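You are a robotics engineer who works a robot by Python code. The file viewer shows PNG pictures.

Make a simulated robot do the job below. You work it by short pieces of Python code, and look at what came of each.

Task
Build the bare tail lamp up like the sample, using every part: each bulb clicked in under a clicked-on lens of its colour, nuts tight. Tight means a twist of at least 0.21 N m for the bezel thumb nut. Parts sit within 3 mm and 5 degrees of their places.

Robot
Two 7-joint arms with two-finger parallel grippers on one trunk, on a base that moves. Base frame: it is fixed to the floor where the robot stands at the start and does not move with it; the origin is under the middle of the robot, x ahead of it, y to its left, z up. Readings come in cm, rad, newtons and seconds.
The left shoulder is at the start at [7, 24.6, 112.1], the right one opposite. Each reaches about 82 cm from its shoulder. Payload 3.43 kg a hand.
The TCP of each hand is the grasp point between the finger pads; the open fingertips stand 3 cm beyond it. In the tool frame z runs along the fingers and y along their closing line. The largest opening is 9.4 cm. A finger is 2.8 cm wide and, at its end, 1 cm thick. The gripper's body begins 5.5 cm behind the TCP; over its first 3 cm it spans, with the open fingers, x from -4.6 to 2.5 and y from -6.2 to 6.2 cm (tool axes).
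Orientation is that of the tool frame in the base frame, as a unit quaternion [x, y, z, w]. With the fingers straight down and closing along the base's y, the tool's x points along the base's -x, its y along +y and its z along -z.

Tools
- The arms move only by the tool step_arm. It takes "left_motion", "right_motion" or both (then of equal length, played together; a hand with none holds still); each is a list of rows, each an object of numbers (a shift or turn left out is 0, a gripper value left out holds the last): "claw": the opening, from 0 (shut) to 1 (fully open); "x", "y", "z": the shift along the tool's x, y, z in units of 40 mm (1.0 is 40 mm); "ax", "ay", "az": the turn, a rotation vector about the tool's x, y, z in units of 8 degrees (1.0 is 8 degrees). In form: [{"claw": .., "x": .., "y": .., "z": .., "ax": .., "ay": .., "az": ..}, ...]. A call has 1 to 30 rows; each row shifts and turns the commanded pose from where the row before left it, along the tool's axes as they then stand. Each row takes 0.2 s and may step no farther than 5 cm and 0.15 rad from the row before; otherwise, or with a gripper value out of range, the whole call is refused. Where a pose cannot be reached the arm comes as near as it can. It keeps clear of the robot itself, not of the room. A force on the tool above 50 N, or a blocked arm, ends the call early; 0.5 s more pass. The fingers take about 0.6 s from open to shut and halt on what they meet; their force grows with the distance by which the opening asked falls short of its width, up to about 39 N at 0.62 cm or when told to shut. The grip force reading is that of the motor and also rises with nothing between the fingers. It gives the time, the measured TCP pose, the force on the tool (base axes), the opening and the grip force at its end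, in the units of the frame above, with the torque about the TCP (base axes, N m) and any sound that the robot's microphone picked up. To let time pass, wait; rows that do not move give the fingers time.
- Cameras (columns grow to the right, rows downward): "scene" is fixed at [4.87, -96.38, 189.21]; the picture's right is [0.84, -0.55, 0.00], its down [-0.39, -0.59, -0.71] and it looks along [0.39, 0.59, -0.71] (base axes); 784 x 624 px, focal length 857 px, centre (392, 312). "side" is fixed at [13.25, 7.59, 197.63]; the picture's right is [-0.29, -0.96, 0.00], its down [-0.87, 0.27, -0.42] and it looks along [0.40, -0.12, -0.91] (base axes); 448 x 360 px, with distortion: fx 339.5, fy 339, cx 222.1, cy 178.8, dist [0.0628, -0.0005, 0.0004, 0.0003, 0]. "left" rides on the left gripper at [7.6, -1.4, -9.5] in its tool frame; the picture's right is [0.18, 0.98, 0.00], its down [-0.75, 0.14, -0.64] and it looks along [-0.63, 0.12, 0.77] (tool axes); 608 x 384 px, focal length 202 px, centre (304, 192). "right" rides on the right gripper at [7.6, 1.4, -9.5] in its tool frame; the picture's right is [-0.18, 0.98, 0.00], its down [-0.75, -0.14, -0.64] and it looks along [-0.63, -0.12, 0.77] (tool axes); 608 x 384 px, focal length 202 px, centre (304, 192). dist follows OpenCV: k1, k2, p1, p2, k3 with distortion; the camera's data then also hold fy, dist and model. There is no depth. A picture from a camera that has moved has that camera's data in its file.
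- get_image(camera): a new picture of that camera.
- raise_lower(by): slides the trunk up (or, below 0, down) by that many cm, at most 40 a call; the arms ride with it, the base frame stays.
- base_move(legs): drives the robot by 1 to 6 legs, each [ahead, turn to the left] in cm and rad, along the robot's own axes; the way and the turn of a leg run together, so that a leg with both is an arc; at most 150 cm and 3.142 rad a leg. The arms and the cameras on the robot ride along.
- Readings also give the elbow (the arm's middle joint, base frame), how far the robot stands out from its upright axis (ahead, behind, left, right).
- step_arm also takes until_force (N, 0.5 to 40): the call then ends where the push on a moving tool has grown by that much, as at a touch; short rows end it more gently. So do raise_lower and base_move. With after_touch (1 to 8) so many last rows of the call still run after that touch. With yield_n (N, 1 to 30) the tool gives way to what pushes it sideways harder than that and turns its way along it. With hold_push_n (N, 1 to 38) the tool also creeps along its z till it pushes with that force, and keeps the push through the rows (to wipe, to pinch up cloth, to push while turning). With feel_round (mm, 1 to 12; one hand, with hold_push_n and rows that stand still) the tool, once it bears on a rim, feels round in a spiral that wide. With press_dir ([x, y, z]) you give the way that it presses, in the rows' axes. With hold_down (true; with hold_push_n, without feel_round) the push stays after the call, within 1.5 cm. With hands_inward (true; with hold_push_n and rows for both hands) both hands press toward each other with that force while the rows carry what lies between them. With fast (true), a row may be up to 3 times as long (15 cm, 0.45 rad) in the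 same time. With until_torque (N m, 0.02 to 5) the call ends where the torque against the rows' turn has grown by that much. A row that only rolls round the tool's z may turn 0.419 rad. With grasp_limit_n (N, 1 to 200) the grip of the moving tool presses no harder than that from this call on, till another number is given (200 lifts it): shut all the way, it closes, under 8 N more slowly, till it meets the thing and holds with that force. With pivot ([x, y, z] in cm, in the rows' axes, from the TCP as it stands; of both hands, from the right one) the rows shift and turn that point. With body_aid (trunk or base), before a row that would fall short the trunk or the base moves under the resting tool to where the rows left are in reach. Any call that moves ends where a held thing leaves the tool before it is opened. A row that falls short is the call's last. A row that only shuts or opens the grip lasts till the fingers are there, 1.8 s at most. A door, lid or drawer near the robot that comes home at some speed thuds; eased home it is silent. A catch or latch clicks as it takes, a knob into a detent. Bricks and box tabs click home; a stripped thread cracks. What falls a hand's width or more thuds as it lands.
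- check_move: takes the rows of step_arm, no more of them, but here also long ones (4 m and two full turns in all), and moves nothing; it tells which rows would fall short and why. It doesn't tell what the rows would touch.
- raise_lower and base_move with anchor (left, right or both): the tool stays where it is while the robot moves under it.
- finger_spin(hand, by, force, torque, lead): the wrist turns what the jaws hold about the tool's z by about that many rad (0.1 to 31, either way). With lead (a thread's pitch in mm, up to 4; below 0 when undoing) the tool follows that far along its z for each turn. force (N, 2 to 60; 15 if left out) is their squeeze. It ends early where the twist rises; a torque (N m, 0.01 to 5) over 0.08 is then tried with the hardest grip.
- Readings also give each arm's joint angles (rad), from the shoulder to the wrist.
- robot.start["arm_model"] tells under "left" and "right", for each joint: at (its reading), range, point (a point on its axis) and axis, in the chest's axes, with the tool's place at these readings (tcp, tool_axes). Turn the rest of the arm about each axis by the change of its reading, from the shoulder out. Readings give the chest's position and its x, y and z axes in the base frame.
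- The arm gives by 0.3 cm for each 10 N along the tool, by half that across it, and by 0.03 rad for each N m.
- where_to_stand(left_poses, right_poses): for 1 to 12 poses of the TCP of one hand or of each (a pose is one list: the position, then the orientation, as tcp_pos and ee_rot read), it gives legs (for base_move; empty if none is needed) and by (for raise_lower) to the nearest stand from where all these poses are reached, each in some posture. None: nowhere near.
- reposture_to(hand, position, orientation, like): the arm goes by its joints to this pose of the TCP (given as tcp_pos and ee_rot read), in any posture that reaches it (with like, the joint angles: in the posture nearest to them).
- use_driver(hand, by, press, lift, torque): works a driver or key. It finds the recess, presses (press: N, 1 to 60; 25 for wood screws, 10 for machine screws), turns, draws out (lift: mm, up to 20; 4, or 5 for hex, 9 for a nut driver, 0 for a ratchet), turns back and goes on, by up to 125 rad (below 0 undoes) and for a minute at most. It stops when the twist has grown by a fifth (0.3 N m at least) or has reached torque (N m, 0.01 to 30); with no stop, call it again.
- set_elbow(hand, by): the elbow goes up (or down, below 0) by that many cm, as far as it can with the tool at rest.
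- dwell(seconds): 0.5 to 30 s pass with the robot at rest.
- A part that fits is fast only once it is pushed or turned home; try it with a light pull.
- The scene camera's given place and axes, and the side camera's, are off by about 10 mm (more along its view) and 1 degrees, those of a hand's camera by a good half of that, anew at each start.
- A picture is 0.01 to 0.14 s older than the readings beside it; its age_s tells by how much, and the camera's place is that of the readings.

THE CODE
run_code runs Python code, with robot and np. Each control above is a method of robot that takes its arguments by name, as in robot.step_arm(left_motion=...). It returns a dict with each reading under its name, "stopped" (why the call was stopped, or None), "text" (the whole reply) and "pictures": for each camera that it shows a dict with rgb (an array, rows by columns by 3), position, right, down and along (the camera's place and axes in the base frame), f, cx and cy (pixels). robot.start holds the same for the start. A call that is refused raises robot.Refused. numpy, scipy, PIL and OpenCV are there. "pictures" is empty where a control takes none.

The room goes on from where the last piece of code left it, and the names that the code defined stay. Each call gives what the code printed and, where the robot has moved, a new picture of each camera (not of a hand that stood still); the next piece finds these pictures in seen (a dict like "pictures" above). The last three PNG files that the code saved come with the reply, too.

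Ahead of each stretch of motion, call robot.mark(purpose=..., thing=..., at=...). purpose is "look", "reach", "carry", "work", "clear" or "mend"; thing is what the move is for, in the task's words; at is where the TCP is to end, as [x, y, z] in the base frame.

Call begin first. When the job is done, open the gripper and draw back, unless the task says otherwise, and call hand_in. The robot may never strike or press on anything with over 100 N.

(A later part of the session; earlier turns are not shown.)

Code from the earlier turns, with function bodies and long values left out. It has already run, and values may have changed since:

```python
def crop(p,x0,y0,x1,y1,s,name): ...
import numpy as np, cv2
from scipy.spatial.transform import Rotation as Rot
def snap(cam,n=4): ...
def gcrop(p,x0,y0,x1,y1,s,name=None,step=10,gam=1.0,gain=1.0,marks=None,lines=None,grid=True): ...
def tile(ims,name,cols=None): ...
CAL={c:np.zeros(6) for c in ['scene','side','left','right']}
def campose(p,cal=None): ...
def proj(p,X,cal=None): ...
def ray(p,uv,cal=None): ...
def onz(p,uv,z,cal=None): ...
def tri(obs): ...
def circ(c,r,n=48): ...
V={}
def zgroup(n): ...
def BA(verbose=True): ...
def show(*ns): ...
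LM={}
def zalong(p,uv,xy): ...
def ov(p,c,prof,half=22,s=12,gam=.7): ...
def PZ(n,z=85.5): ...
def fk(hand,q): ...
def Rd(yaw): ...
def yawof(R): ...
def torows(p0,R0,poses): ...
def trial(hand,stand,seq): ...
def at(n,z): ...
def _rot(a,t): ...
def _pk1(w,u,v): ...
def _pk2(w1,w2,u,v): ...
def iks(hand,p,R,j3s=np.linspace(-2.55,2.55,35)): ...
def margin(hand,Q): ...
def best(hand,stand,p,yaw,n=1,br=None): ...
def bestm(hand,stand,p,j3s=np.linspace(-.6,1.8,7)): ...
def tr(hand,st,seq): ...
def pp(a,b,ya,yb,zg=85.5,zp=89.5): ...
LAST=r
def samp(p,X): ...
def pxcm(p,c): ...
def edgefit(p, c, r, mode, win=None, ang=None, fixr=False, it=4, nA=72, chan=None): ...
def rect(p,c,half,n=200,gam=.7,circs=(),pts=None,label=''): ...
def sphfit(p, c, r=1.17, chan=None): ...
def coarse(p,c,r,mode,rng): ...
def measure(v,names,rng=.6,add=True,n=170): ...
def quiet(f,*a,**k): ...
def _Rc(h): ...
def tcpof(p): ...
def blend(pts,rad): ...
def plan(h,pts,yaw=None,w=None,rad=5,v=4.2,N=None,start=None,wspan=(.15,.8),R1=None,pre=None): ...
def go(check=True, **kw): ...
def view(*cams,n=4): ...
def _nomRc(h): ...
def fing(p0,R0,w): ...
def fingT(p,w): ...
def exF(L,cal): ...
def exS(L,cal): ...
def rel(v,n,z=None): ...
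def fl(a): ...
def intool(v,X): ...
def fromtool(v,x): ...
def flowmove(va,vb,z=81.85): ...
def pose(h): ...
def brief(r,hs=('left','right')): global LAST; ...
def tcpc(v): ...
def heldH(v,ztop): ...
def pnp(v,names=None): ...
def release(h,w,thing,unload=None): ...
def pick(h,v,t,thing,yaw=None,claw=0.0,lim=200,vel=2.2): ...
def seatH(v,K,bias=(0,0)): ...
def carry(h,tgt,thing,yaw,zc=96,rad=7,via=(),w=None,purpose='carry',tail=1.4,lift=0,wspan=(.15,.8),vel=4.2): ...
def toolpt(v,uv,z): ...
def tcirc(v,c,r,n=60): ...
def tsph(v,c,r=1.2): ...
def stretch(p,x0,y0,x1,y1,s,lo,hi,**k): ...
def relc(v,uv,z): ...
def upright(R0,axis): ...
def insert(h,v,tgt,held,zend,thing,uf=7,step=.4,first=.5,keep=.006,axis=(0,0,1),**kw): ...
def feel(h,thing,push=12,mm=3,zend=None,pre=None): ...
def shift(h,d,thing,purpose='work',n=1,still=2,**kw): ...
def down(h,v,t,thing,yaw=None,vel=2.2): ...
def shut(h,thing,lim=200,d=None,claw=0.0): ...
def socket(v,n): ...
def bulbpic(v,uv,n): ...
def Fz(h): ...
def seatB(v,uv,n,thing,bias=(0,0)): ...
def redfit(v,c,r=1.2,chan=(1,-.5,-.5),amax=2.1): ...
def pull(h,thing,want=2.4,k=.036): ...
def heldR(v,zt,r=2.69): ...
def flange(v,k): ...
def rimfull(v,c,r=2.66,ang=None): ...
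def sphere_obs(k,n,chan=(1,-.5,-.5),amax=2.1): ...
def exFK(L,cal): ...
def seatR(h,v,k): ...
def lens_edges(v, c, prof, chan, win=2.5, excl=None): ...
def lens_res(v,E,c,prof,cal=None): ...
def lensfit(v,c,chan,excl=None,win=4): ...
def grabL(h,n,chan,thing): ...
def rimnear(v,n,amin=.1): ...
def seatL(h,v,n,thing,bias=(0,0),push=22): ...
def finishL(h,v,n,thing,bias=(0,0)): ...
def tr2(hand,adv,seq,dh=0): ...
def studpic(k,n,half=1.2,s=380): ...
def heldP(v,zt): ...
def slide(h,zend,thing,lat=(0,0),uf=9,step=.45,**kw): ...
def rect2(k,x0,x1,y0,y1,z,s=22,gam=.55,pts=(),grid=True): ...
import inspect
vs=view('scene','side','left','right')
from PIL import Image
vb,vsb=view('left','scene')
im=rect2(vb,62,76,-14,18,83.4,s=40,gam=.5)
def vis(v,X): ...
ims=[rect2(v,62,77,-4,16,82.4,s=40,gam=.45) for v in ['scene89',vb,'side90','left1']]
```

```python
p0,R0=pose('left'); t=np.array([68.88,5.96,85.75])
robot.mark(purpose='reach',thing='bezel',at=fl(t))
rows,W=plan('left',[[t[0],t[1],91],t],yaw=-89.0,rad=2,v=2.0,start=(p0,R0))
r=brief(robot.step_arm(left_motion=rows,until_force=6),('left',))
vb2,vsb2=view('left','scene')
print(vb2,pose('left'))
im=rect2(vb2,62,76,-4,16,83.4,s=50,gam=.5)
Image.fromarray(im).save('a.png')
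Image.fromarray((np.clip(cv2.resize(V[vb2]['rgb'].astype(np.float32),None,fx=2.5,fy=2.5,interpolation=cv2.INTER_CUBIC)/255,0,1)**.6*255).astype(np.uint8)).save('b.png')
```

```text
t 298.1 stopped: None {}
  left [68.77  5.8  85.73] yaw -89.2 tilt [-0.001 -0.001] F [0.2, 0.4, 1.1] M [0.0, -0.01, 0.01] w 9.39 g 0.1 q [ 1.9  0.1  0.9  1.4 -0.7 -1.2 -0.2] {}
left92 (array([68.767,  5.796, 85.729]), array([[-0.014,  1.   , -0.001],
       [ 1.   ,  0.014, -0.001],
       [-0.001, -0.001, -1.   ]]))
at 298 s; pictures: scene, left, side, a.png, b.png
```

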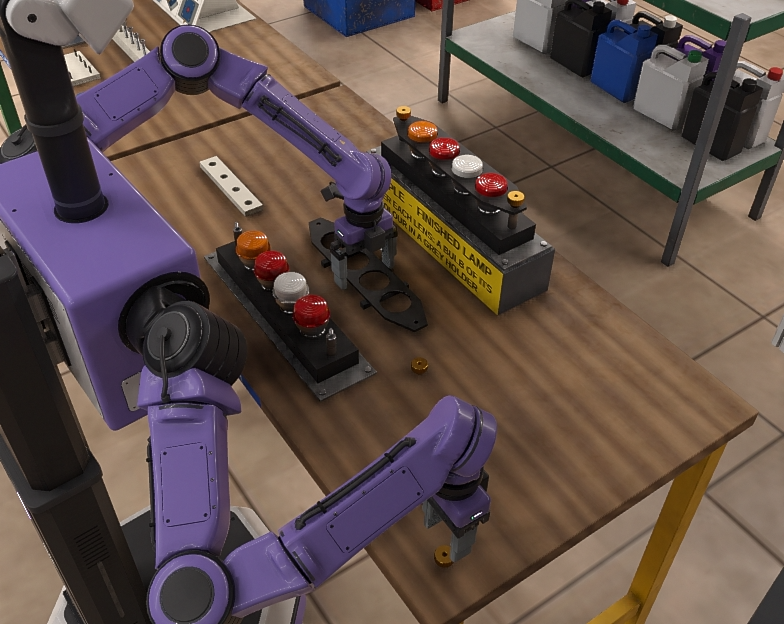

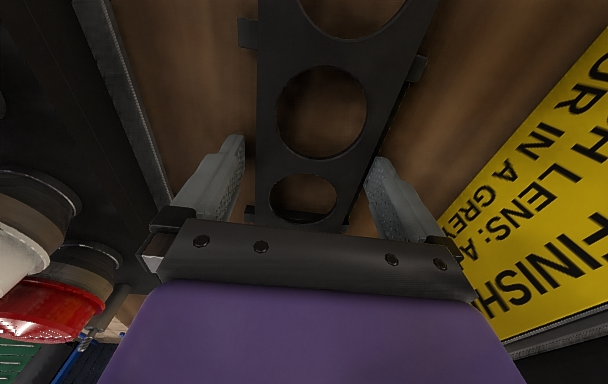

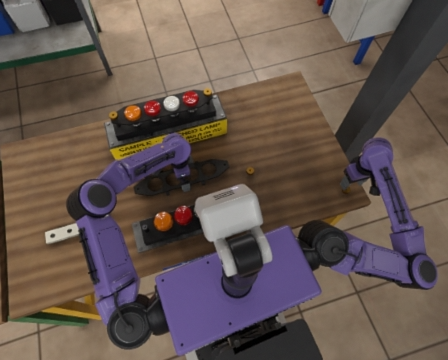

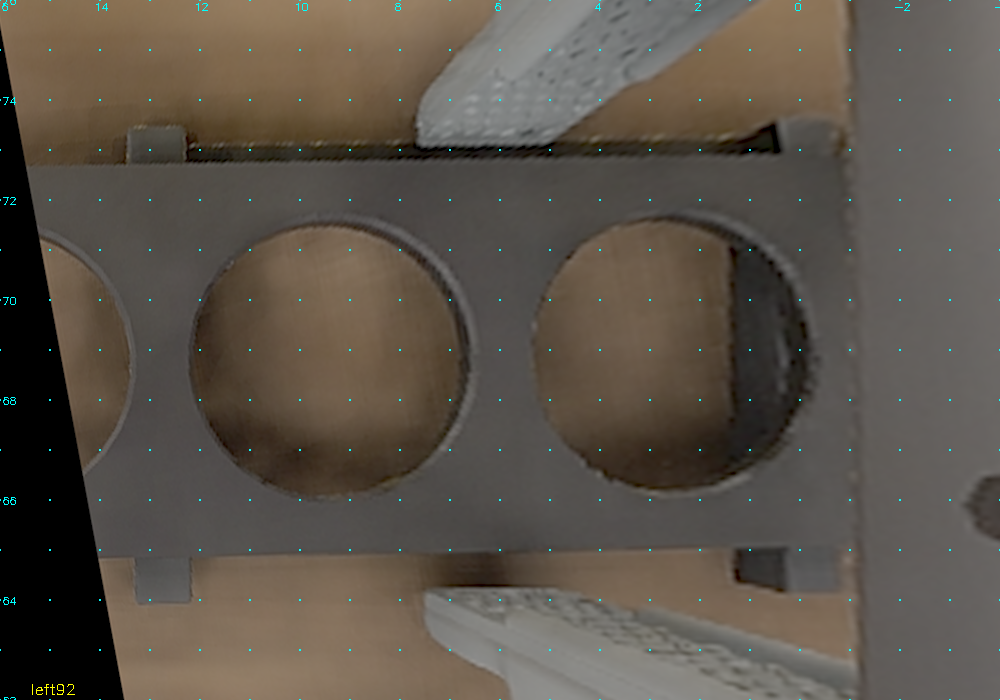

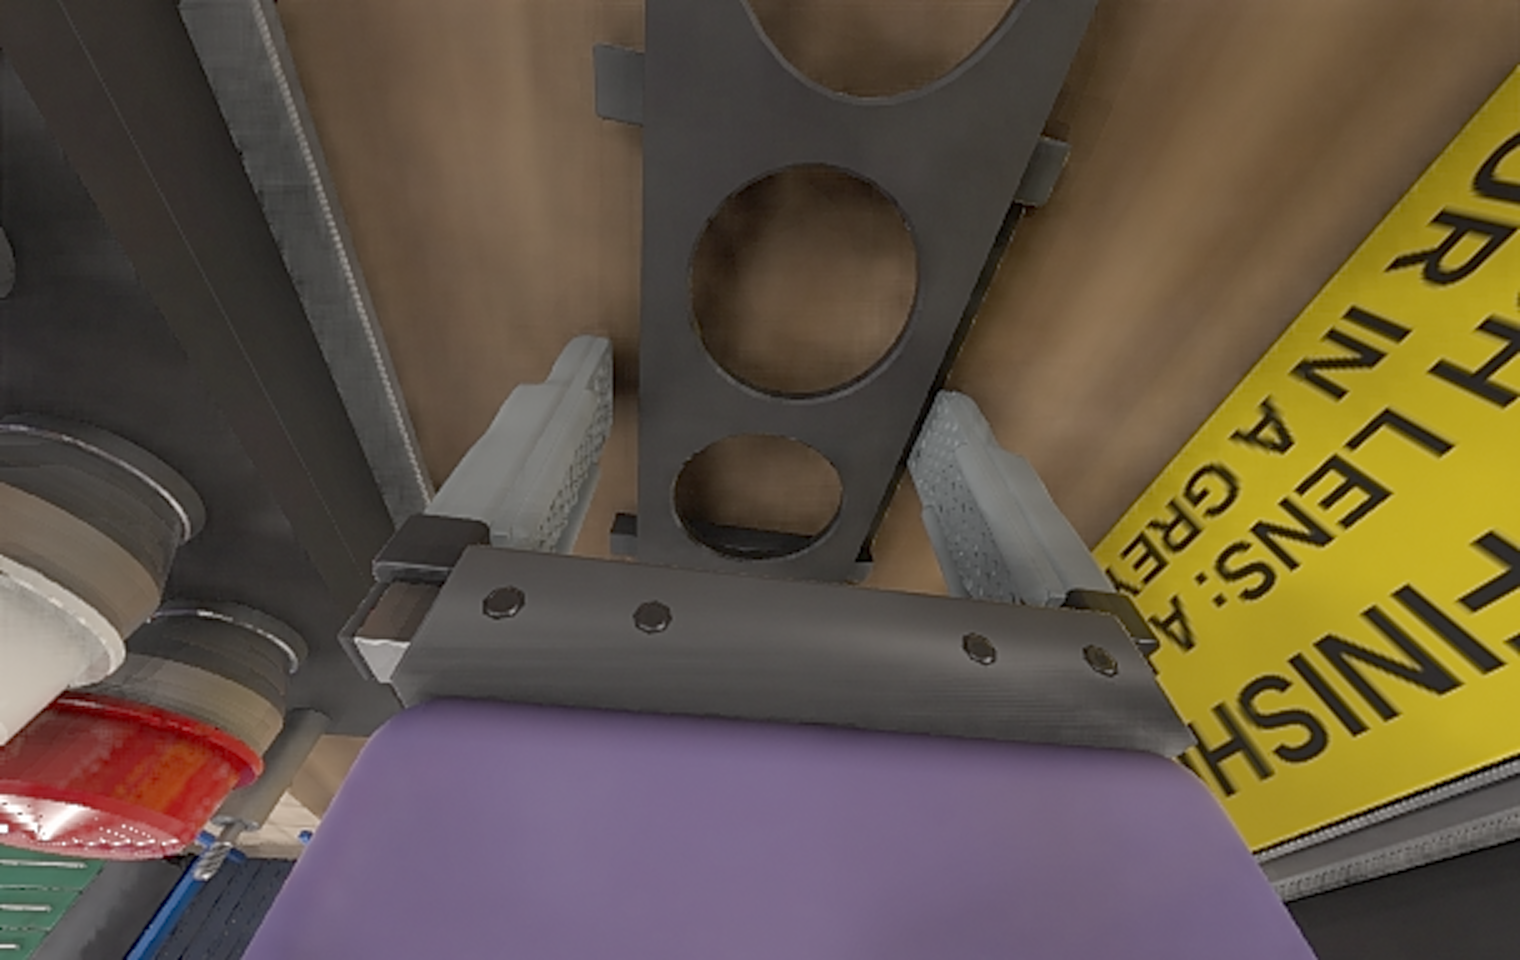

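```python
r=shut('left','bezel',lim=35,d=(0.12,0.08,0.05))
vb3,vsb3=view('left','scene')
print(vb3,pose('left'))
im=rect2(vb3,62,76,-4,16,83.4,s=50,gam=.5)
Image.fromarray(im).save('a.png')
tile([rect2(v,62,76,-14,26,83.4,s=36,gam=.5) for v in ('scene90',vsb3)],'b.png',1)
```

```text
t 299.2 stopped: None {}
  left [68.94  5.9  85.72] yaw -88.7 tilt [-0.003  0.002] F [0.3, -0.5, 0.0] M [0.0, 0.0, 0.01] w 7.76 g 35.2 q [ 1.9  0.1  0.9  1.4 -0.7 -1.2 -0.2] {}
left93 (array([68.94 ,  5.898, 85.721]), array([[-0.023,  1.   , -0.003],
       [ 1.   ,  0.023,  0.002],
       [ 0.002, -0.003, -1.   ]]))
at 299 s; pictures: scene, left, side, a.png, b.png
```

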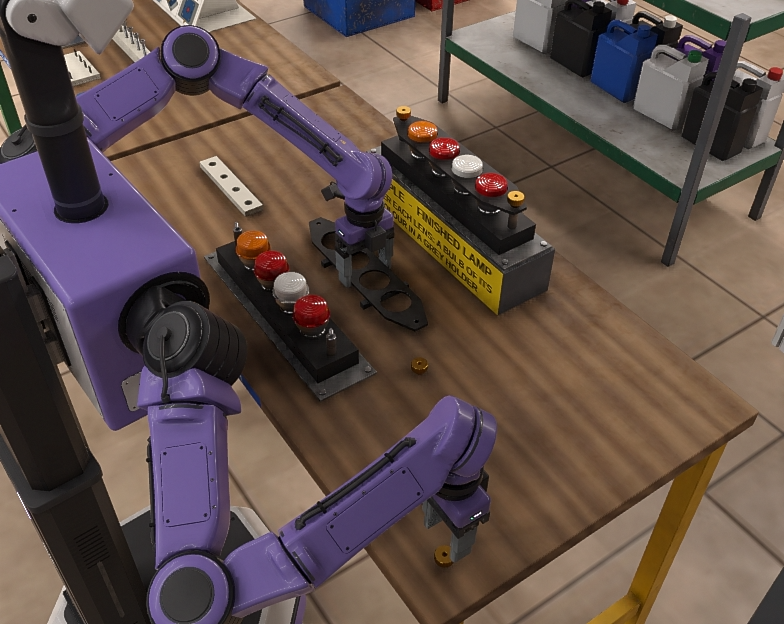

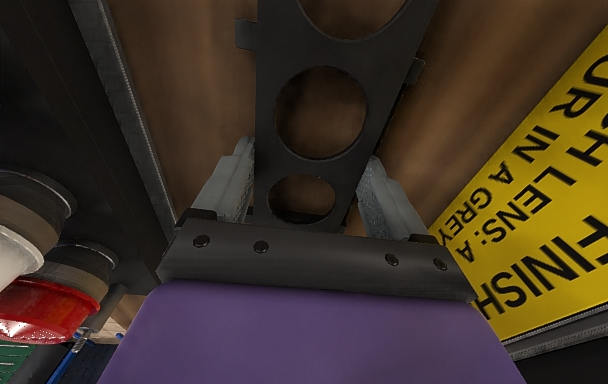

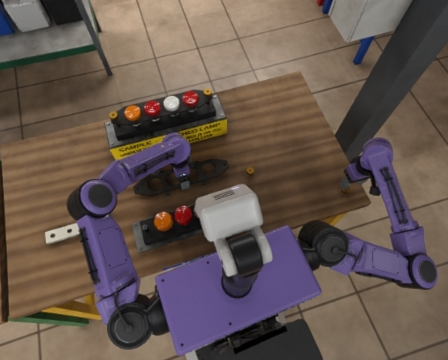

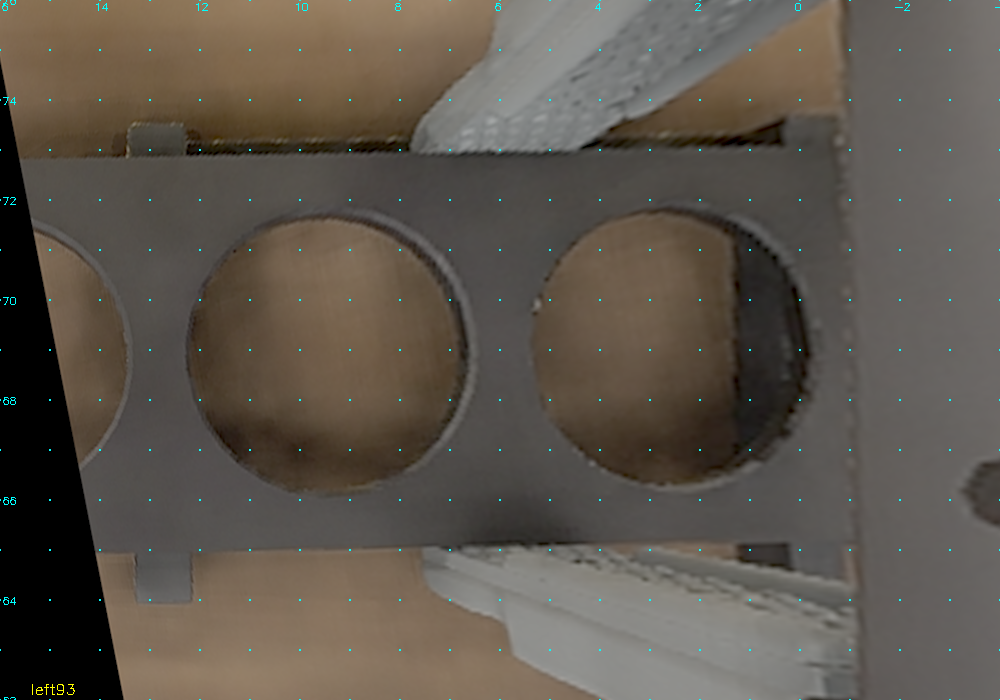

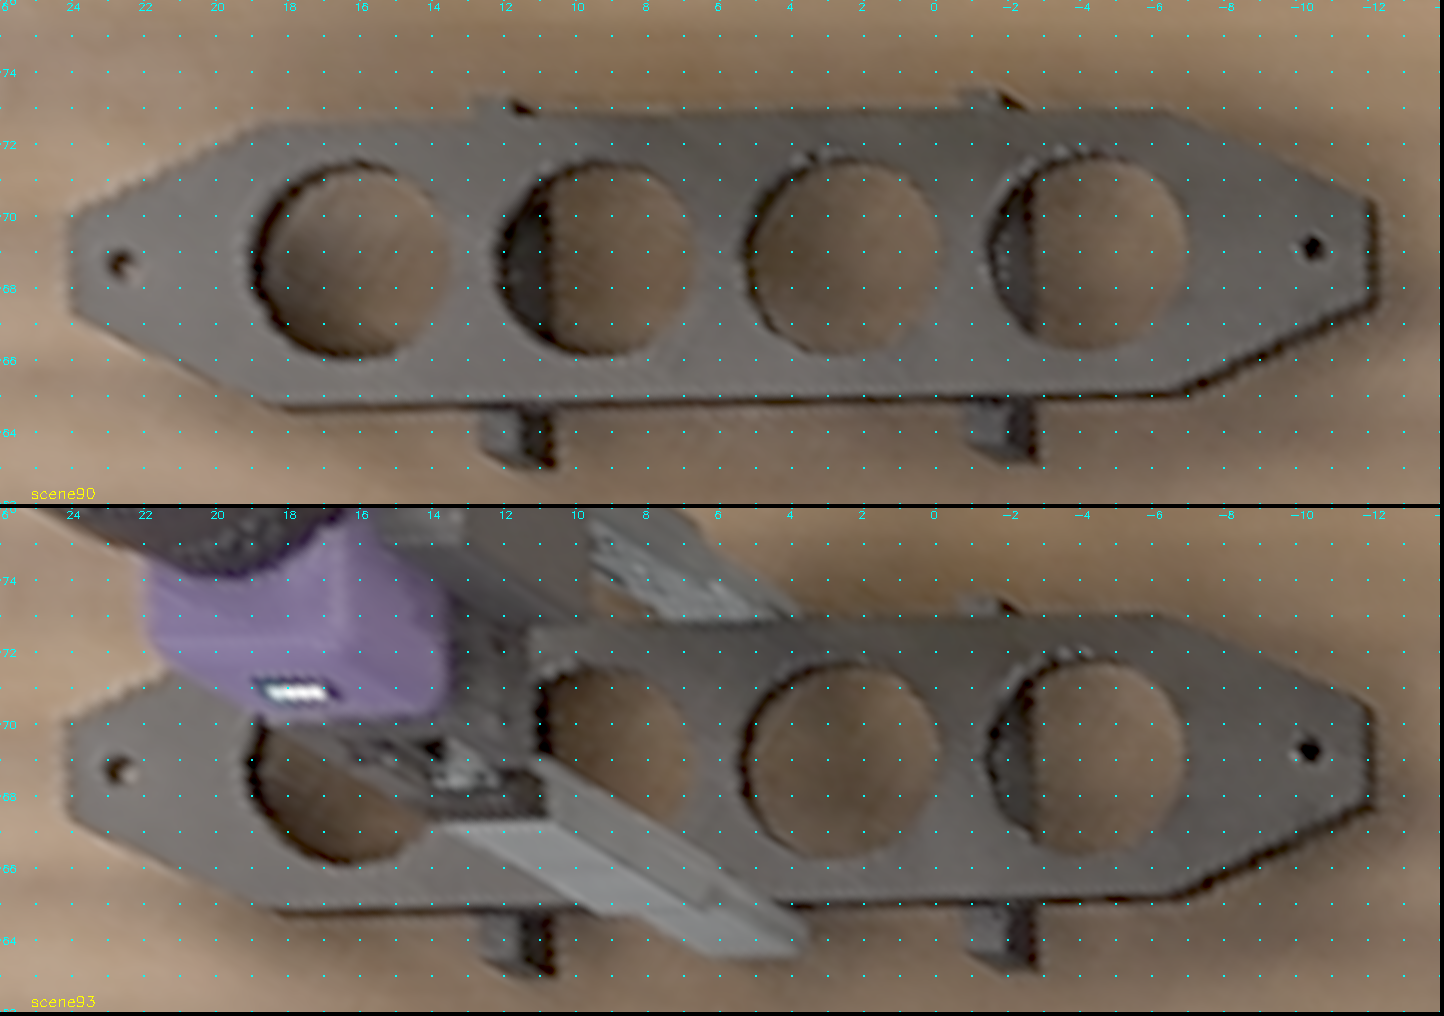

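```python
r=carry('left',[51.83,5.70,94.9],'bezel',-89.0,zc=98,rad=5,lift=1.5,tail=1.4,vel=3.4)
vb4,vsb4=view('left','scene')
print(vb4,pose('left'))
zb=pose('left')[0][2]-2.3
Image.fromarray((np.clip(cv2.resize(V[vb4]['rgb'].astype(np.float32),None,fx=2.5,fy=2.5,interpolation=cv2.INTER_CUBIC)/255,0,1)**.6*255).astype(np.uint8)).save('a.png')
tile([rect2(v,45,59,-14,26,z,s=36,gam=.5) for v,z in (('scene90',91.15),(vsb4,zb))],'b.png',1)
```

```text
t 302.5 stopped: None {}
  left [51.7   5.65 94.7 ] yaw -89.3 tilt [0.007 0.001] F [-0.7, -0.6, -1.2] M [0.0, 0.01, 0.03] w 7.75 g 34.1 q [ 2.4  0.3  1.   2.1 -0.7 -1.1  0.1] {}
left94 (array([51.703,  5.651, 94.703]), array([[-0.013,  1.   ,  0.007],
       [ 1.   ,  0.013,  0.001],
       [ 0.001,  0.007, -1.   ]]))
at 303 s; pictures: scene, left, side, a.png, b.png
```

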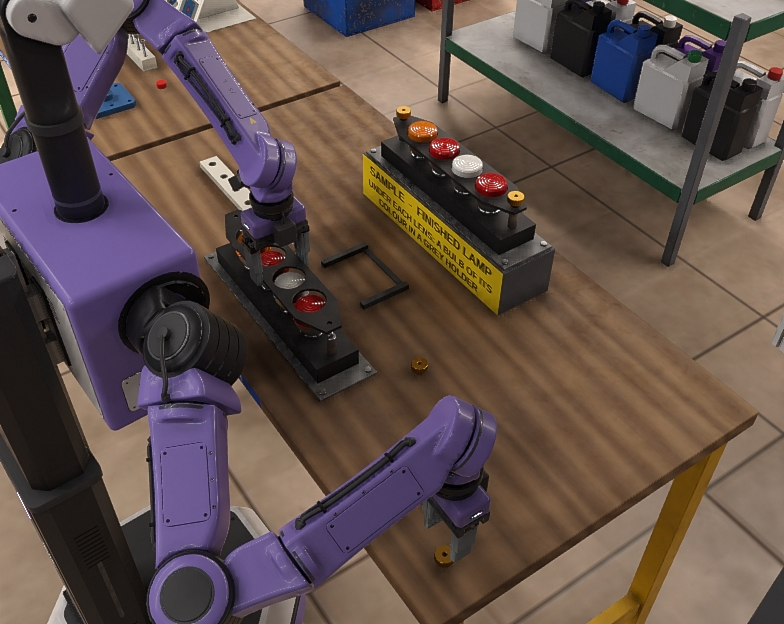

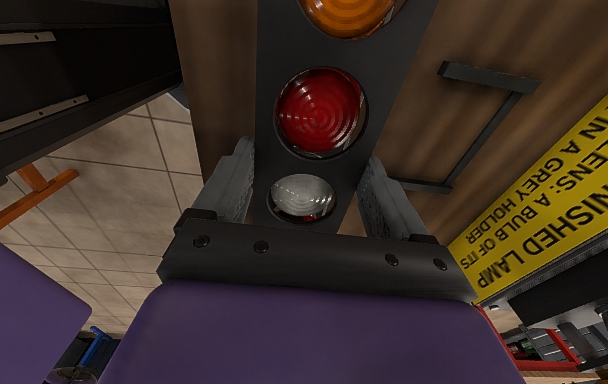

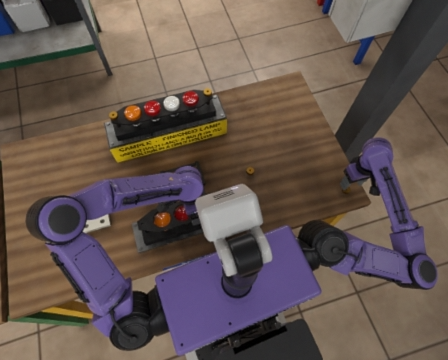

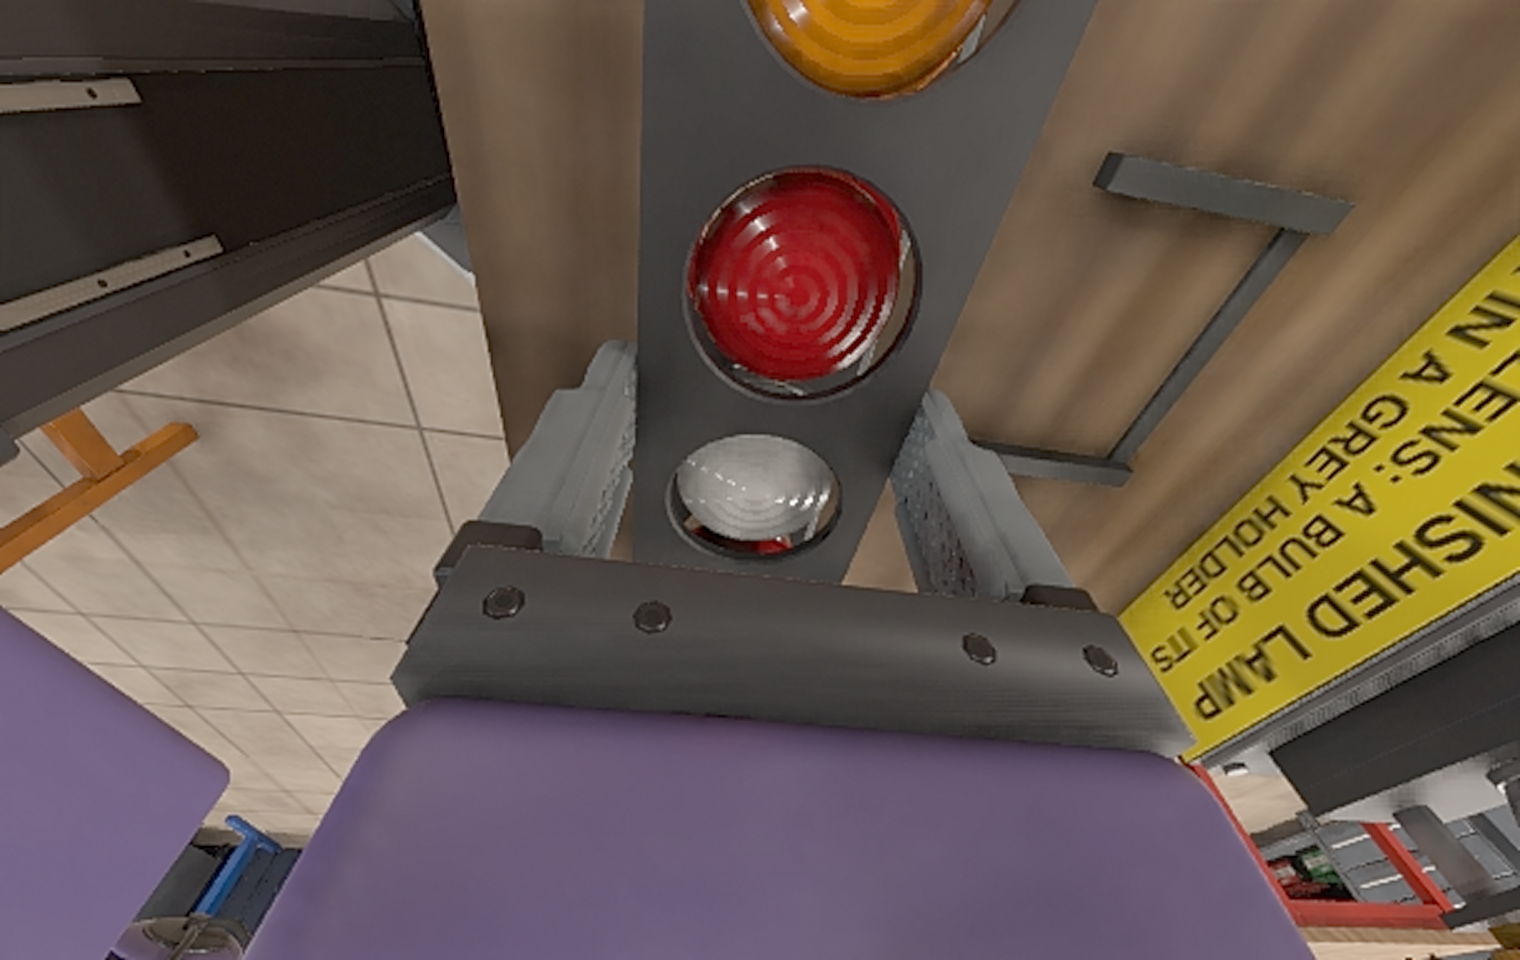

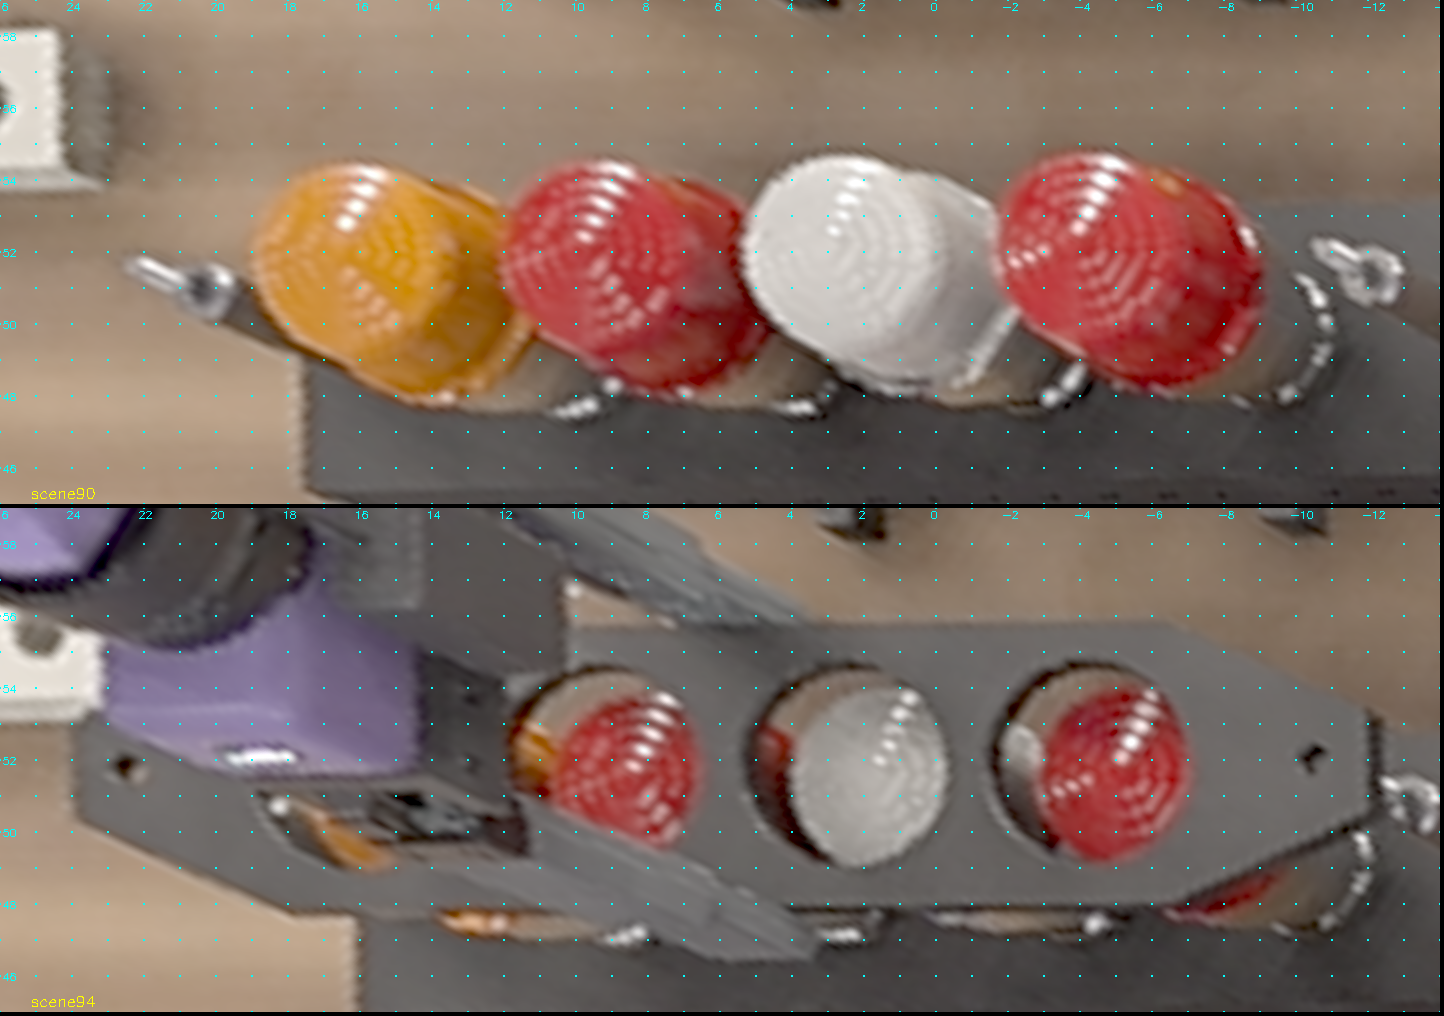

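```python
from scipy.ndimage import map_coordinates, gaussian_filter
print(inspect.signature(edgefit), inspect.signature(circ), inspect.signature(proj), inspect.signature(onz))
def ring(c,r,n=90): 
    a=np.linspace(0,2*np.pi,n,endpoint=False); return np.c_[c[0]+r*np.cos(a),c[1]+r*np.sin(a)]
ims=[rect2(vb4,47,57,-1,16,91.5,s=70,gam=.5,pts=[ring(LM[n],r) for n in('L2','L3','L4') for r in (0.02,1.0,2.0)],grid=False),
     rect2(vb4,47,57,-1,16,92.4,s=70,gam=.5,pts=[ring(LM[n],2.85) for n in('L2','L3','L4')])]
tile(ims,'a.png',1)
print([LM[n].round(2) for n in ('L1','L2','L3','L4','SLt','SRt')])
```

```text
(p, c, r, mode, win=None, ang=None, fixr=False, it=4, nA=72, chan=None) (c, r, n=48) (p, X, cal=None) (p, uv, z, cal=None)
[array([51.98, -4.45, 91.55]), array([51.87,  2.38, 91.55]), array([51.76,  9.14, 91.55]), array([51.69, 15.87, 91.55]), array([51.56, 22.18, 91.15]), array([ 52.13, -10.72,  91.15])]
at 303 s; pictures: a.png
```

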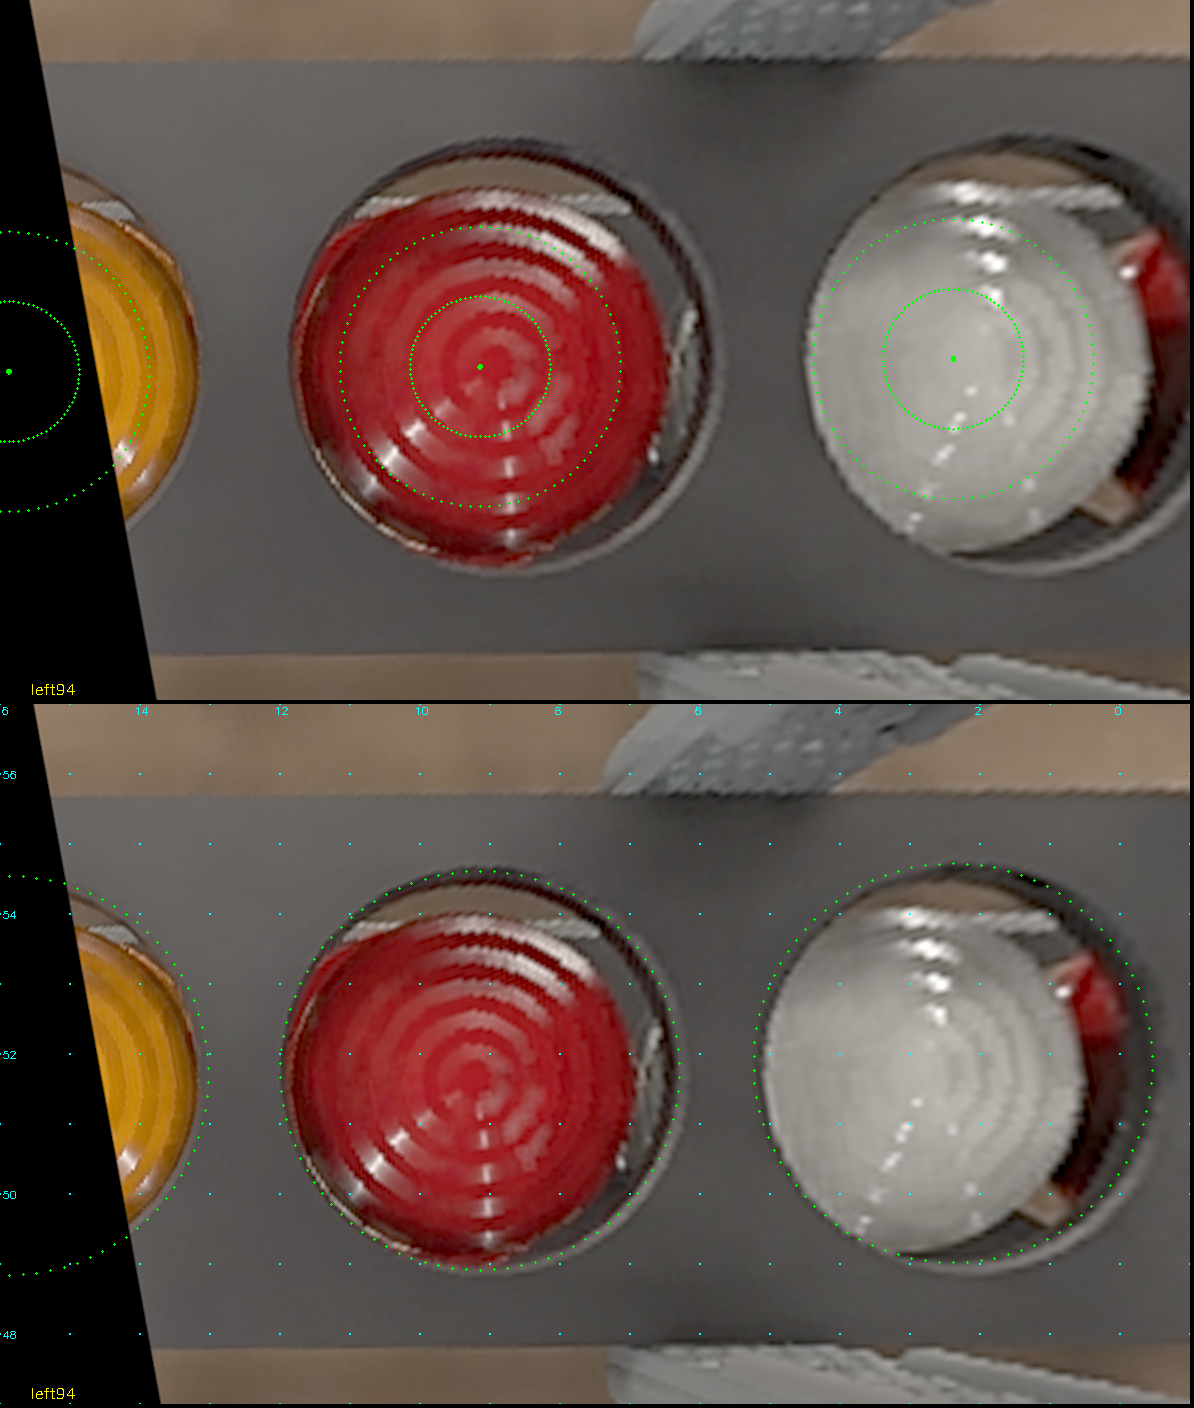

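```python
p0,R0=pose('left')
R1=Rot.from_rotvec([0,0,np.radians(0.55)]).as_matrix()@upright(R0,(0,0,1))
held=R0.T@(np.array([51.775,5.70,92.35])-p0)
xy=(np.array([51.745,5.65,0])-R1@held)[:2]
print(held.round(2),xy.round(2),(xy-p0[:2]).round(2))
zend=91.85
robot.mark(purpose='carry',thing='bezel',at=fl(np.r_[xy,zend]))
W=[(np.r_[xy,z],R1) for z in np.linspace(p0[2]-.35,zend,8)]
r=brief(robot.step_arm(left_motion=torows(p0,R0,W),until_force=4.5),('left',))
vb5,vsb5=view('left','scene')
zb=pose('left')[0][2]-2.2
Image.fromarray((np.clip(cv2.resize(V[vb5]['rgb'].astype(np.float32),None,fx=2.5,fy=2.5,interpolation=cv2.INTER_CUBIC)/255,0,1)**.6*255).astype(np.uint8)).save('a.png')
tile([rect2(v,45,59,-14,26,z,s=36,gam=.5) for v,z in (('scene90',zb),(vsb5,zb))],'b.png',1)
```

```text
[0.05 0.06 2.35] [51.69  5.6 ] [-0.01 -0.05]
t 304.8 stopped: stopped in row 8 (left hand): the force on the tool changed by as much as was asked; the commanded pose now lies on the row's line, as far along as the tool got {}
  left [51.7   5.63 92.47] yaw -88.8 tilt [-0.001  0.004] F [1.3, 0.8, 0.4] M [-0.03, -0.02, 0.02] w 7.75 g 34.5 q [ 2.3  0.2  0.9  2.1 -0.7 -1.1  0.1] {}
at 305 s; pictures: scene, left, side, a.png, b.png
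```

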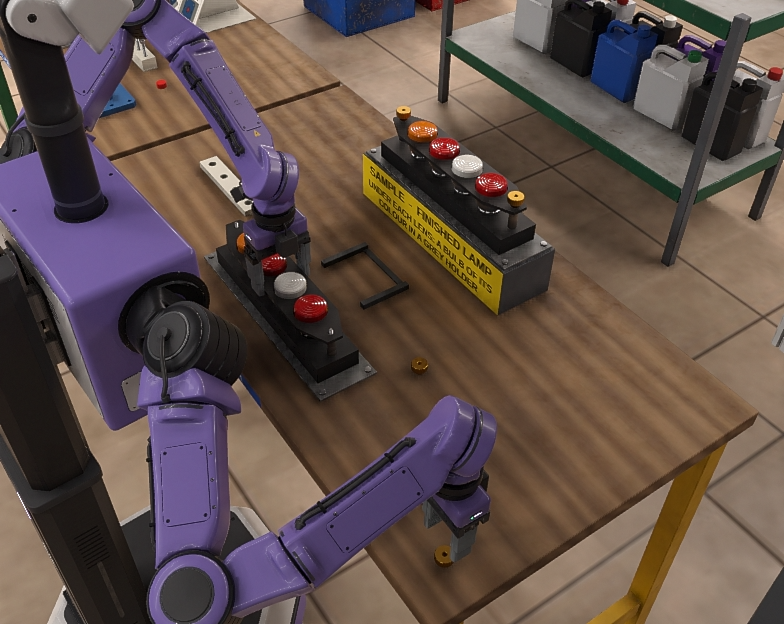

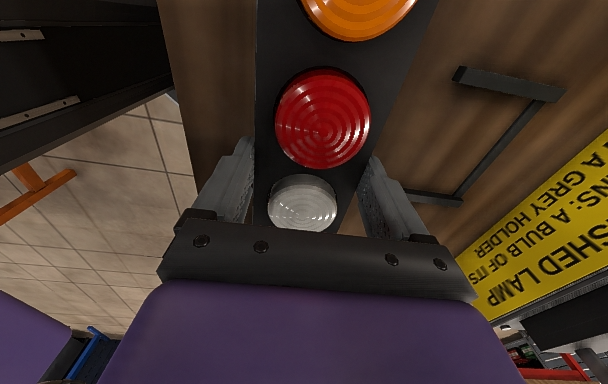

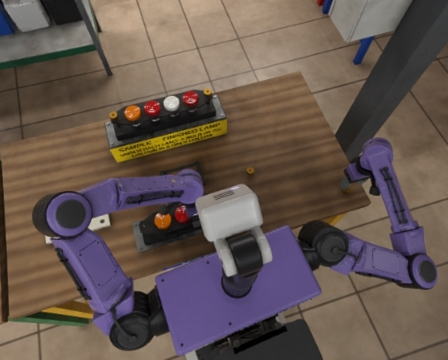

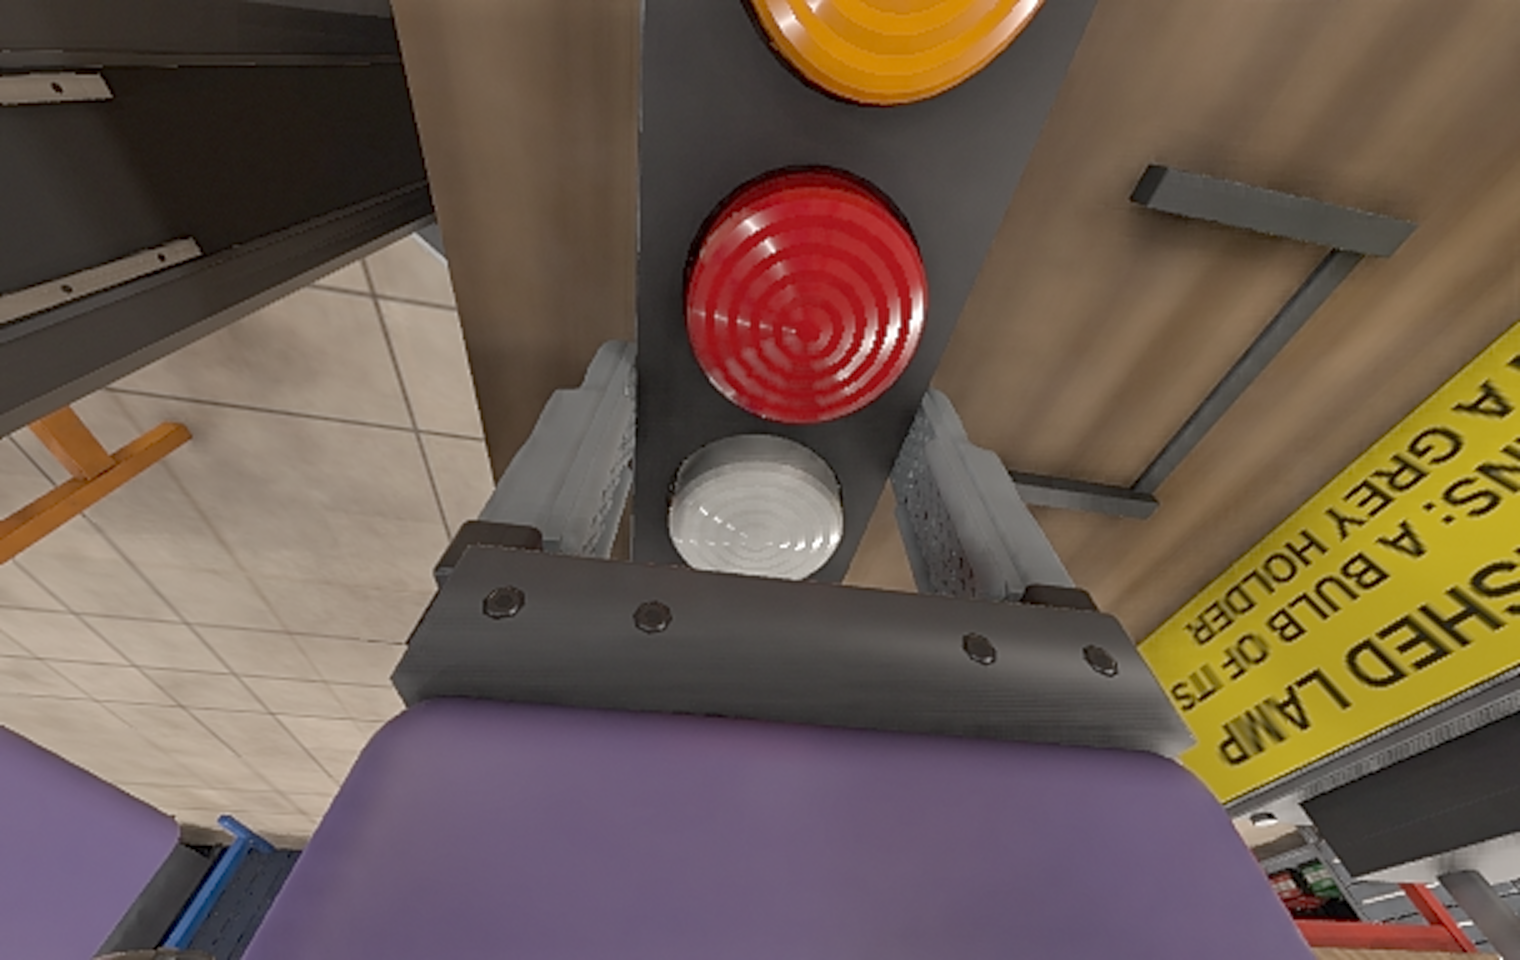

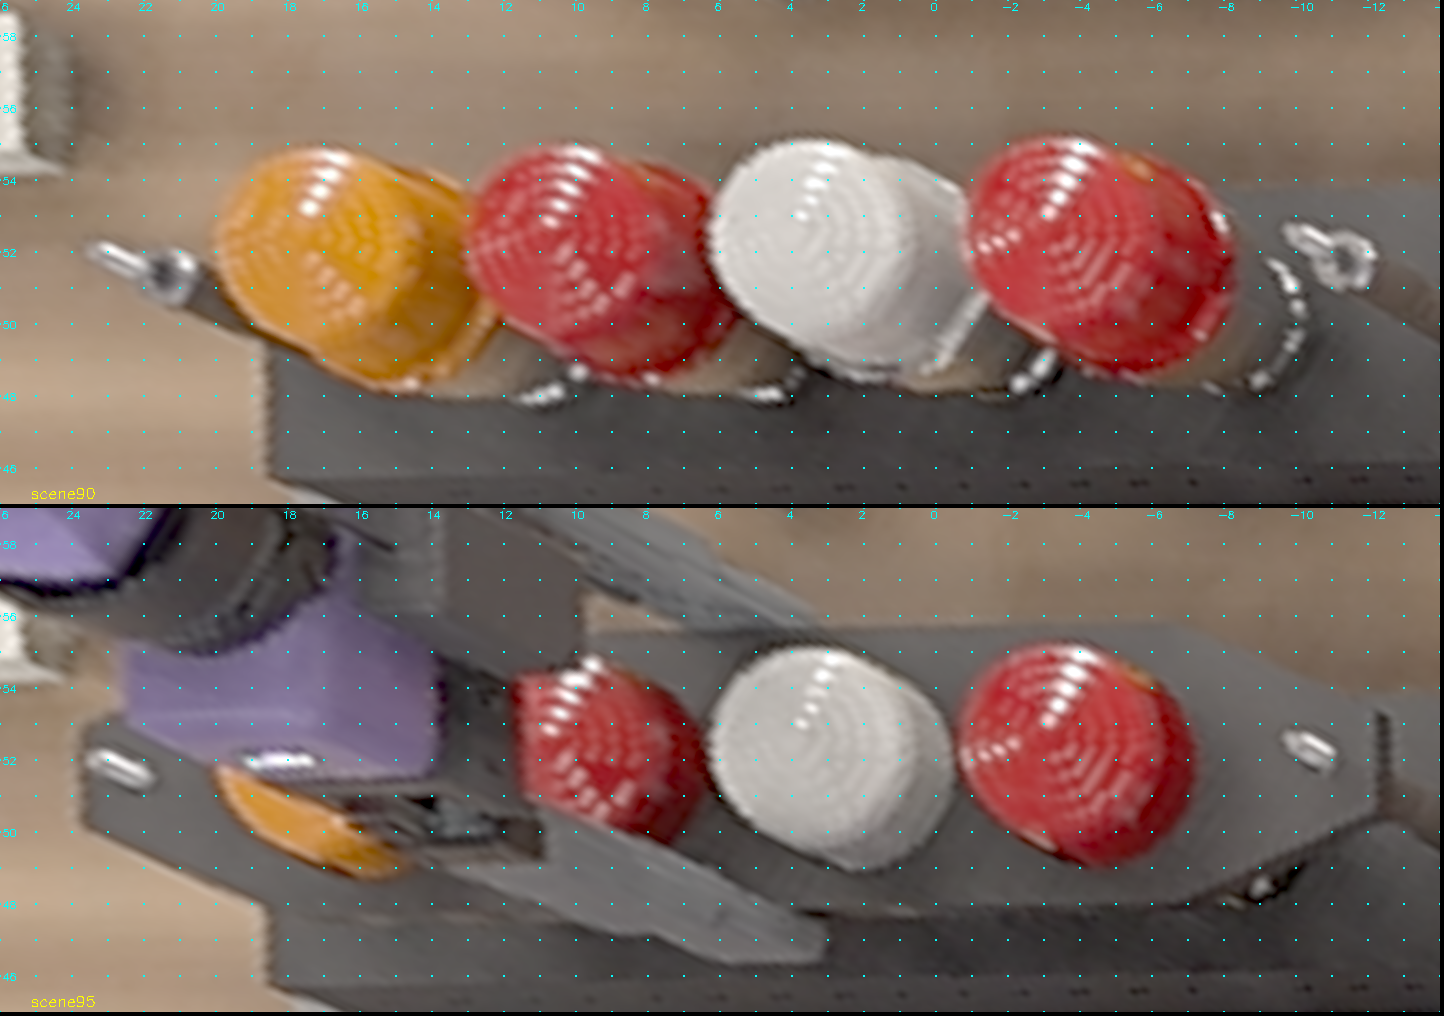

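```python
r=shift('left',np.array([0.02,0.0,-0.3]),'bezel',n=2,still=2,until_force=9)
vb6,vsb6=view('left','scene')
print(pose('left')[0])
```

```text
t 305.7 stopped: None {}
  left [51.71  5.64 92.47] yaw -88.8 tilt [-0.002  0.004] F [0.3, -1.3, 5.9] M [0.02, 0.03, 0.01] w 7.75 g 34.3 q [ 2.3  0.2  0.9  2.1 -0.7 -1.1  0.1] {'left_mean force': [-0.67, -0.75, 5.57]}
[51.707  5.638 92.472]
at 306 s; pictures: scene, side
```

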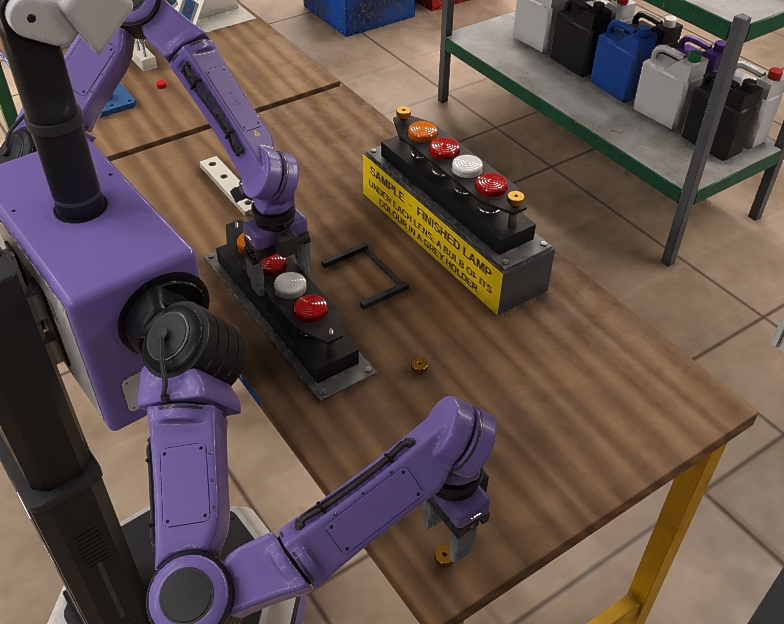

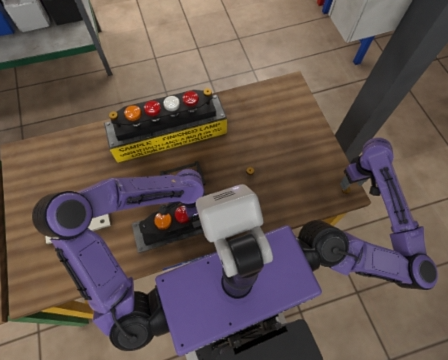

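```python
print({k:LM[k].round(2) for k in ['sL1','sL3','sL4','sN1','sN2','hFL','hFR','hNL','hNR','pFR','pNL','pNR','SLb','SRb']})
def cr(v,u,w,n=45,s=9,g=.55):
    im=V[v]['rgb'][w-n:w+n,u-n:u+n].astype(np.float32)
    return (np.clip(cv2.resize(im,None,fx=s,fy=s,interpolation=cv2.INTER_CUBIC)/255,0,1)**g*255).astype(np.uint8)
tile([cr(vsb6,322,335),cr(vsb6,505,212),cr('scene90',322,335),cr(vsb6,240,240)],'a.png',2)
```

```text
{'sL1': array([ 88.93,  -3.89, 101.65]), 'sL3': array([ 88.64,   9.7 , 101.65]), 'sL4': array([ 88.59,  16.53, 101.65]), 'sN1': array([ 89.08, -10.18, 102.34]), 'sN2': array([ 88.51,  22.79, 102.34]), 'hFL': array([55.59, 23.96, 85.67]), 'hFR': array([ 56.1 , -12.55,  85.67]), 'hNL': array([47.56, 24.01, 85.67]), 'hNR': array([ 48.14, -12.67,  85.67]), 'pFR': array([ 57.71, -15.62,  82.32]), 'pNL': array([46.01, 26.94, 82.32]), 'pNR': array([ 46.66, -15.84,  82.32]), 'SLb': array([51.56, 22.18, 85.67]), 'SRb': array([ 52.13, -10.72,  85.67])}
at 306 s; pictures: a.png
```

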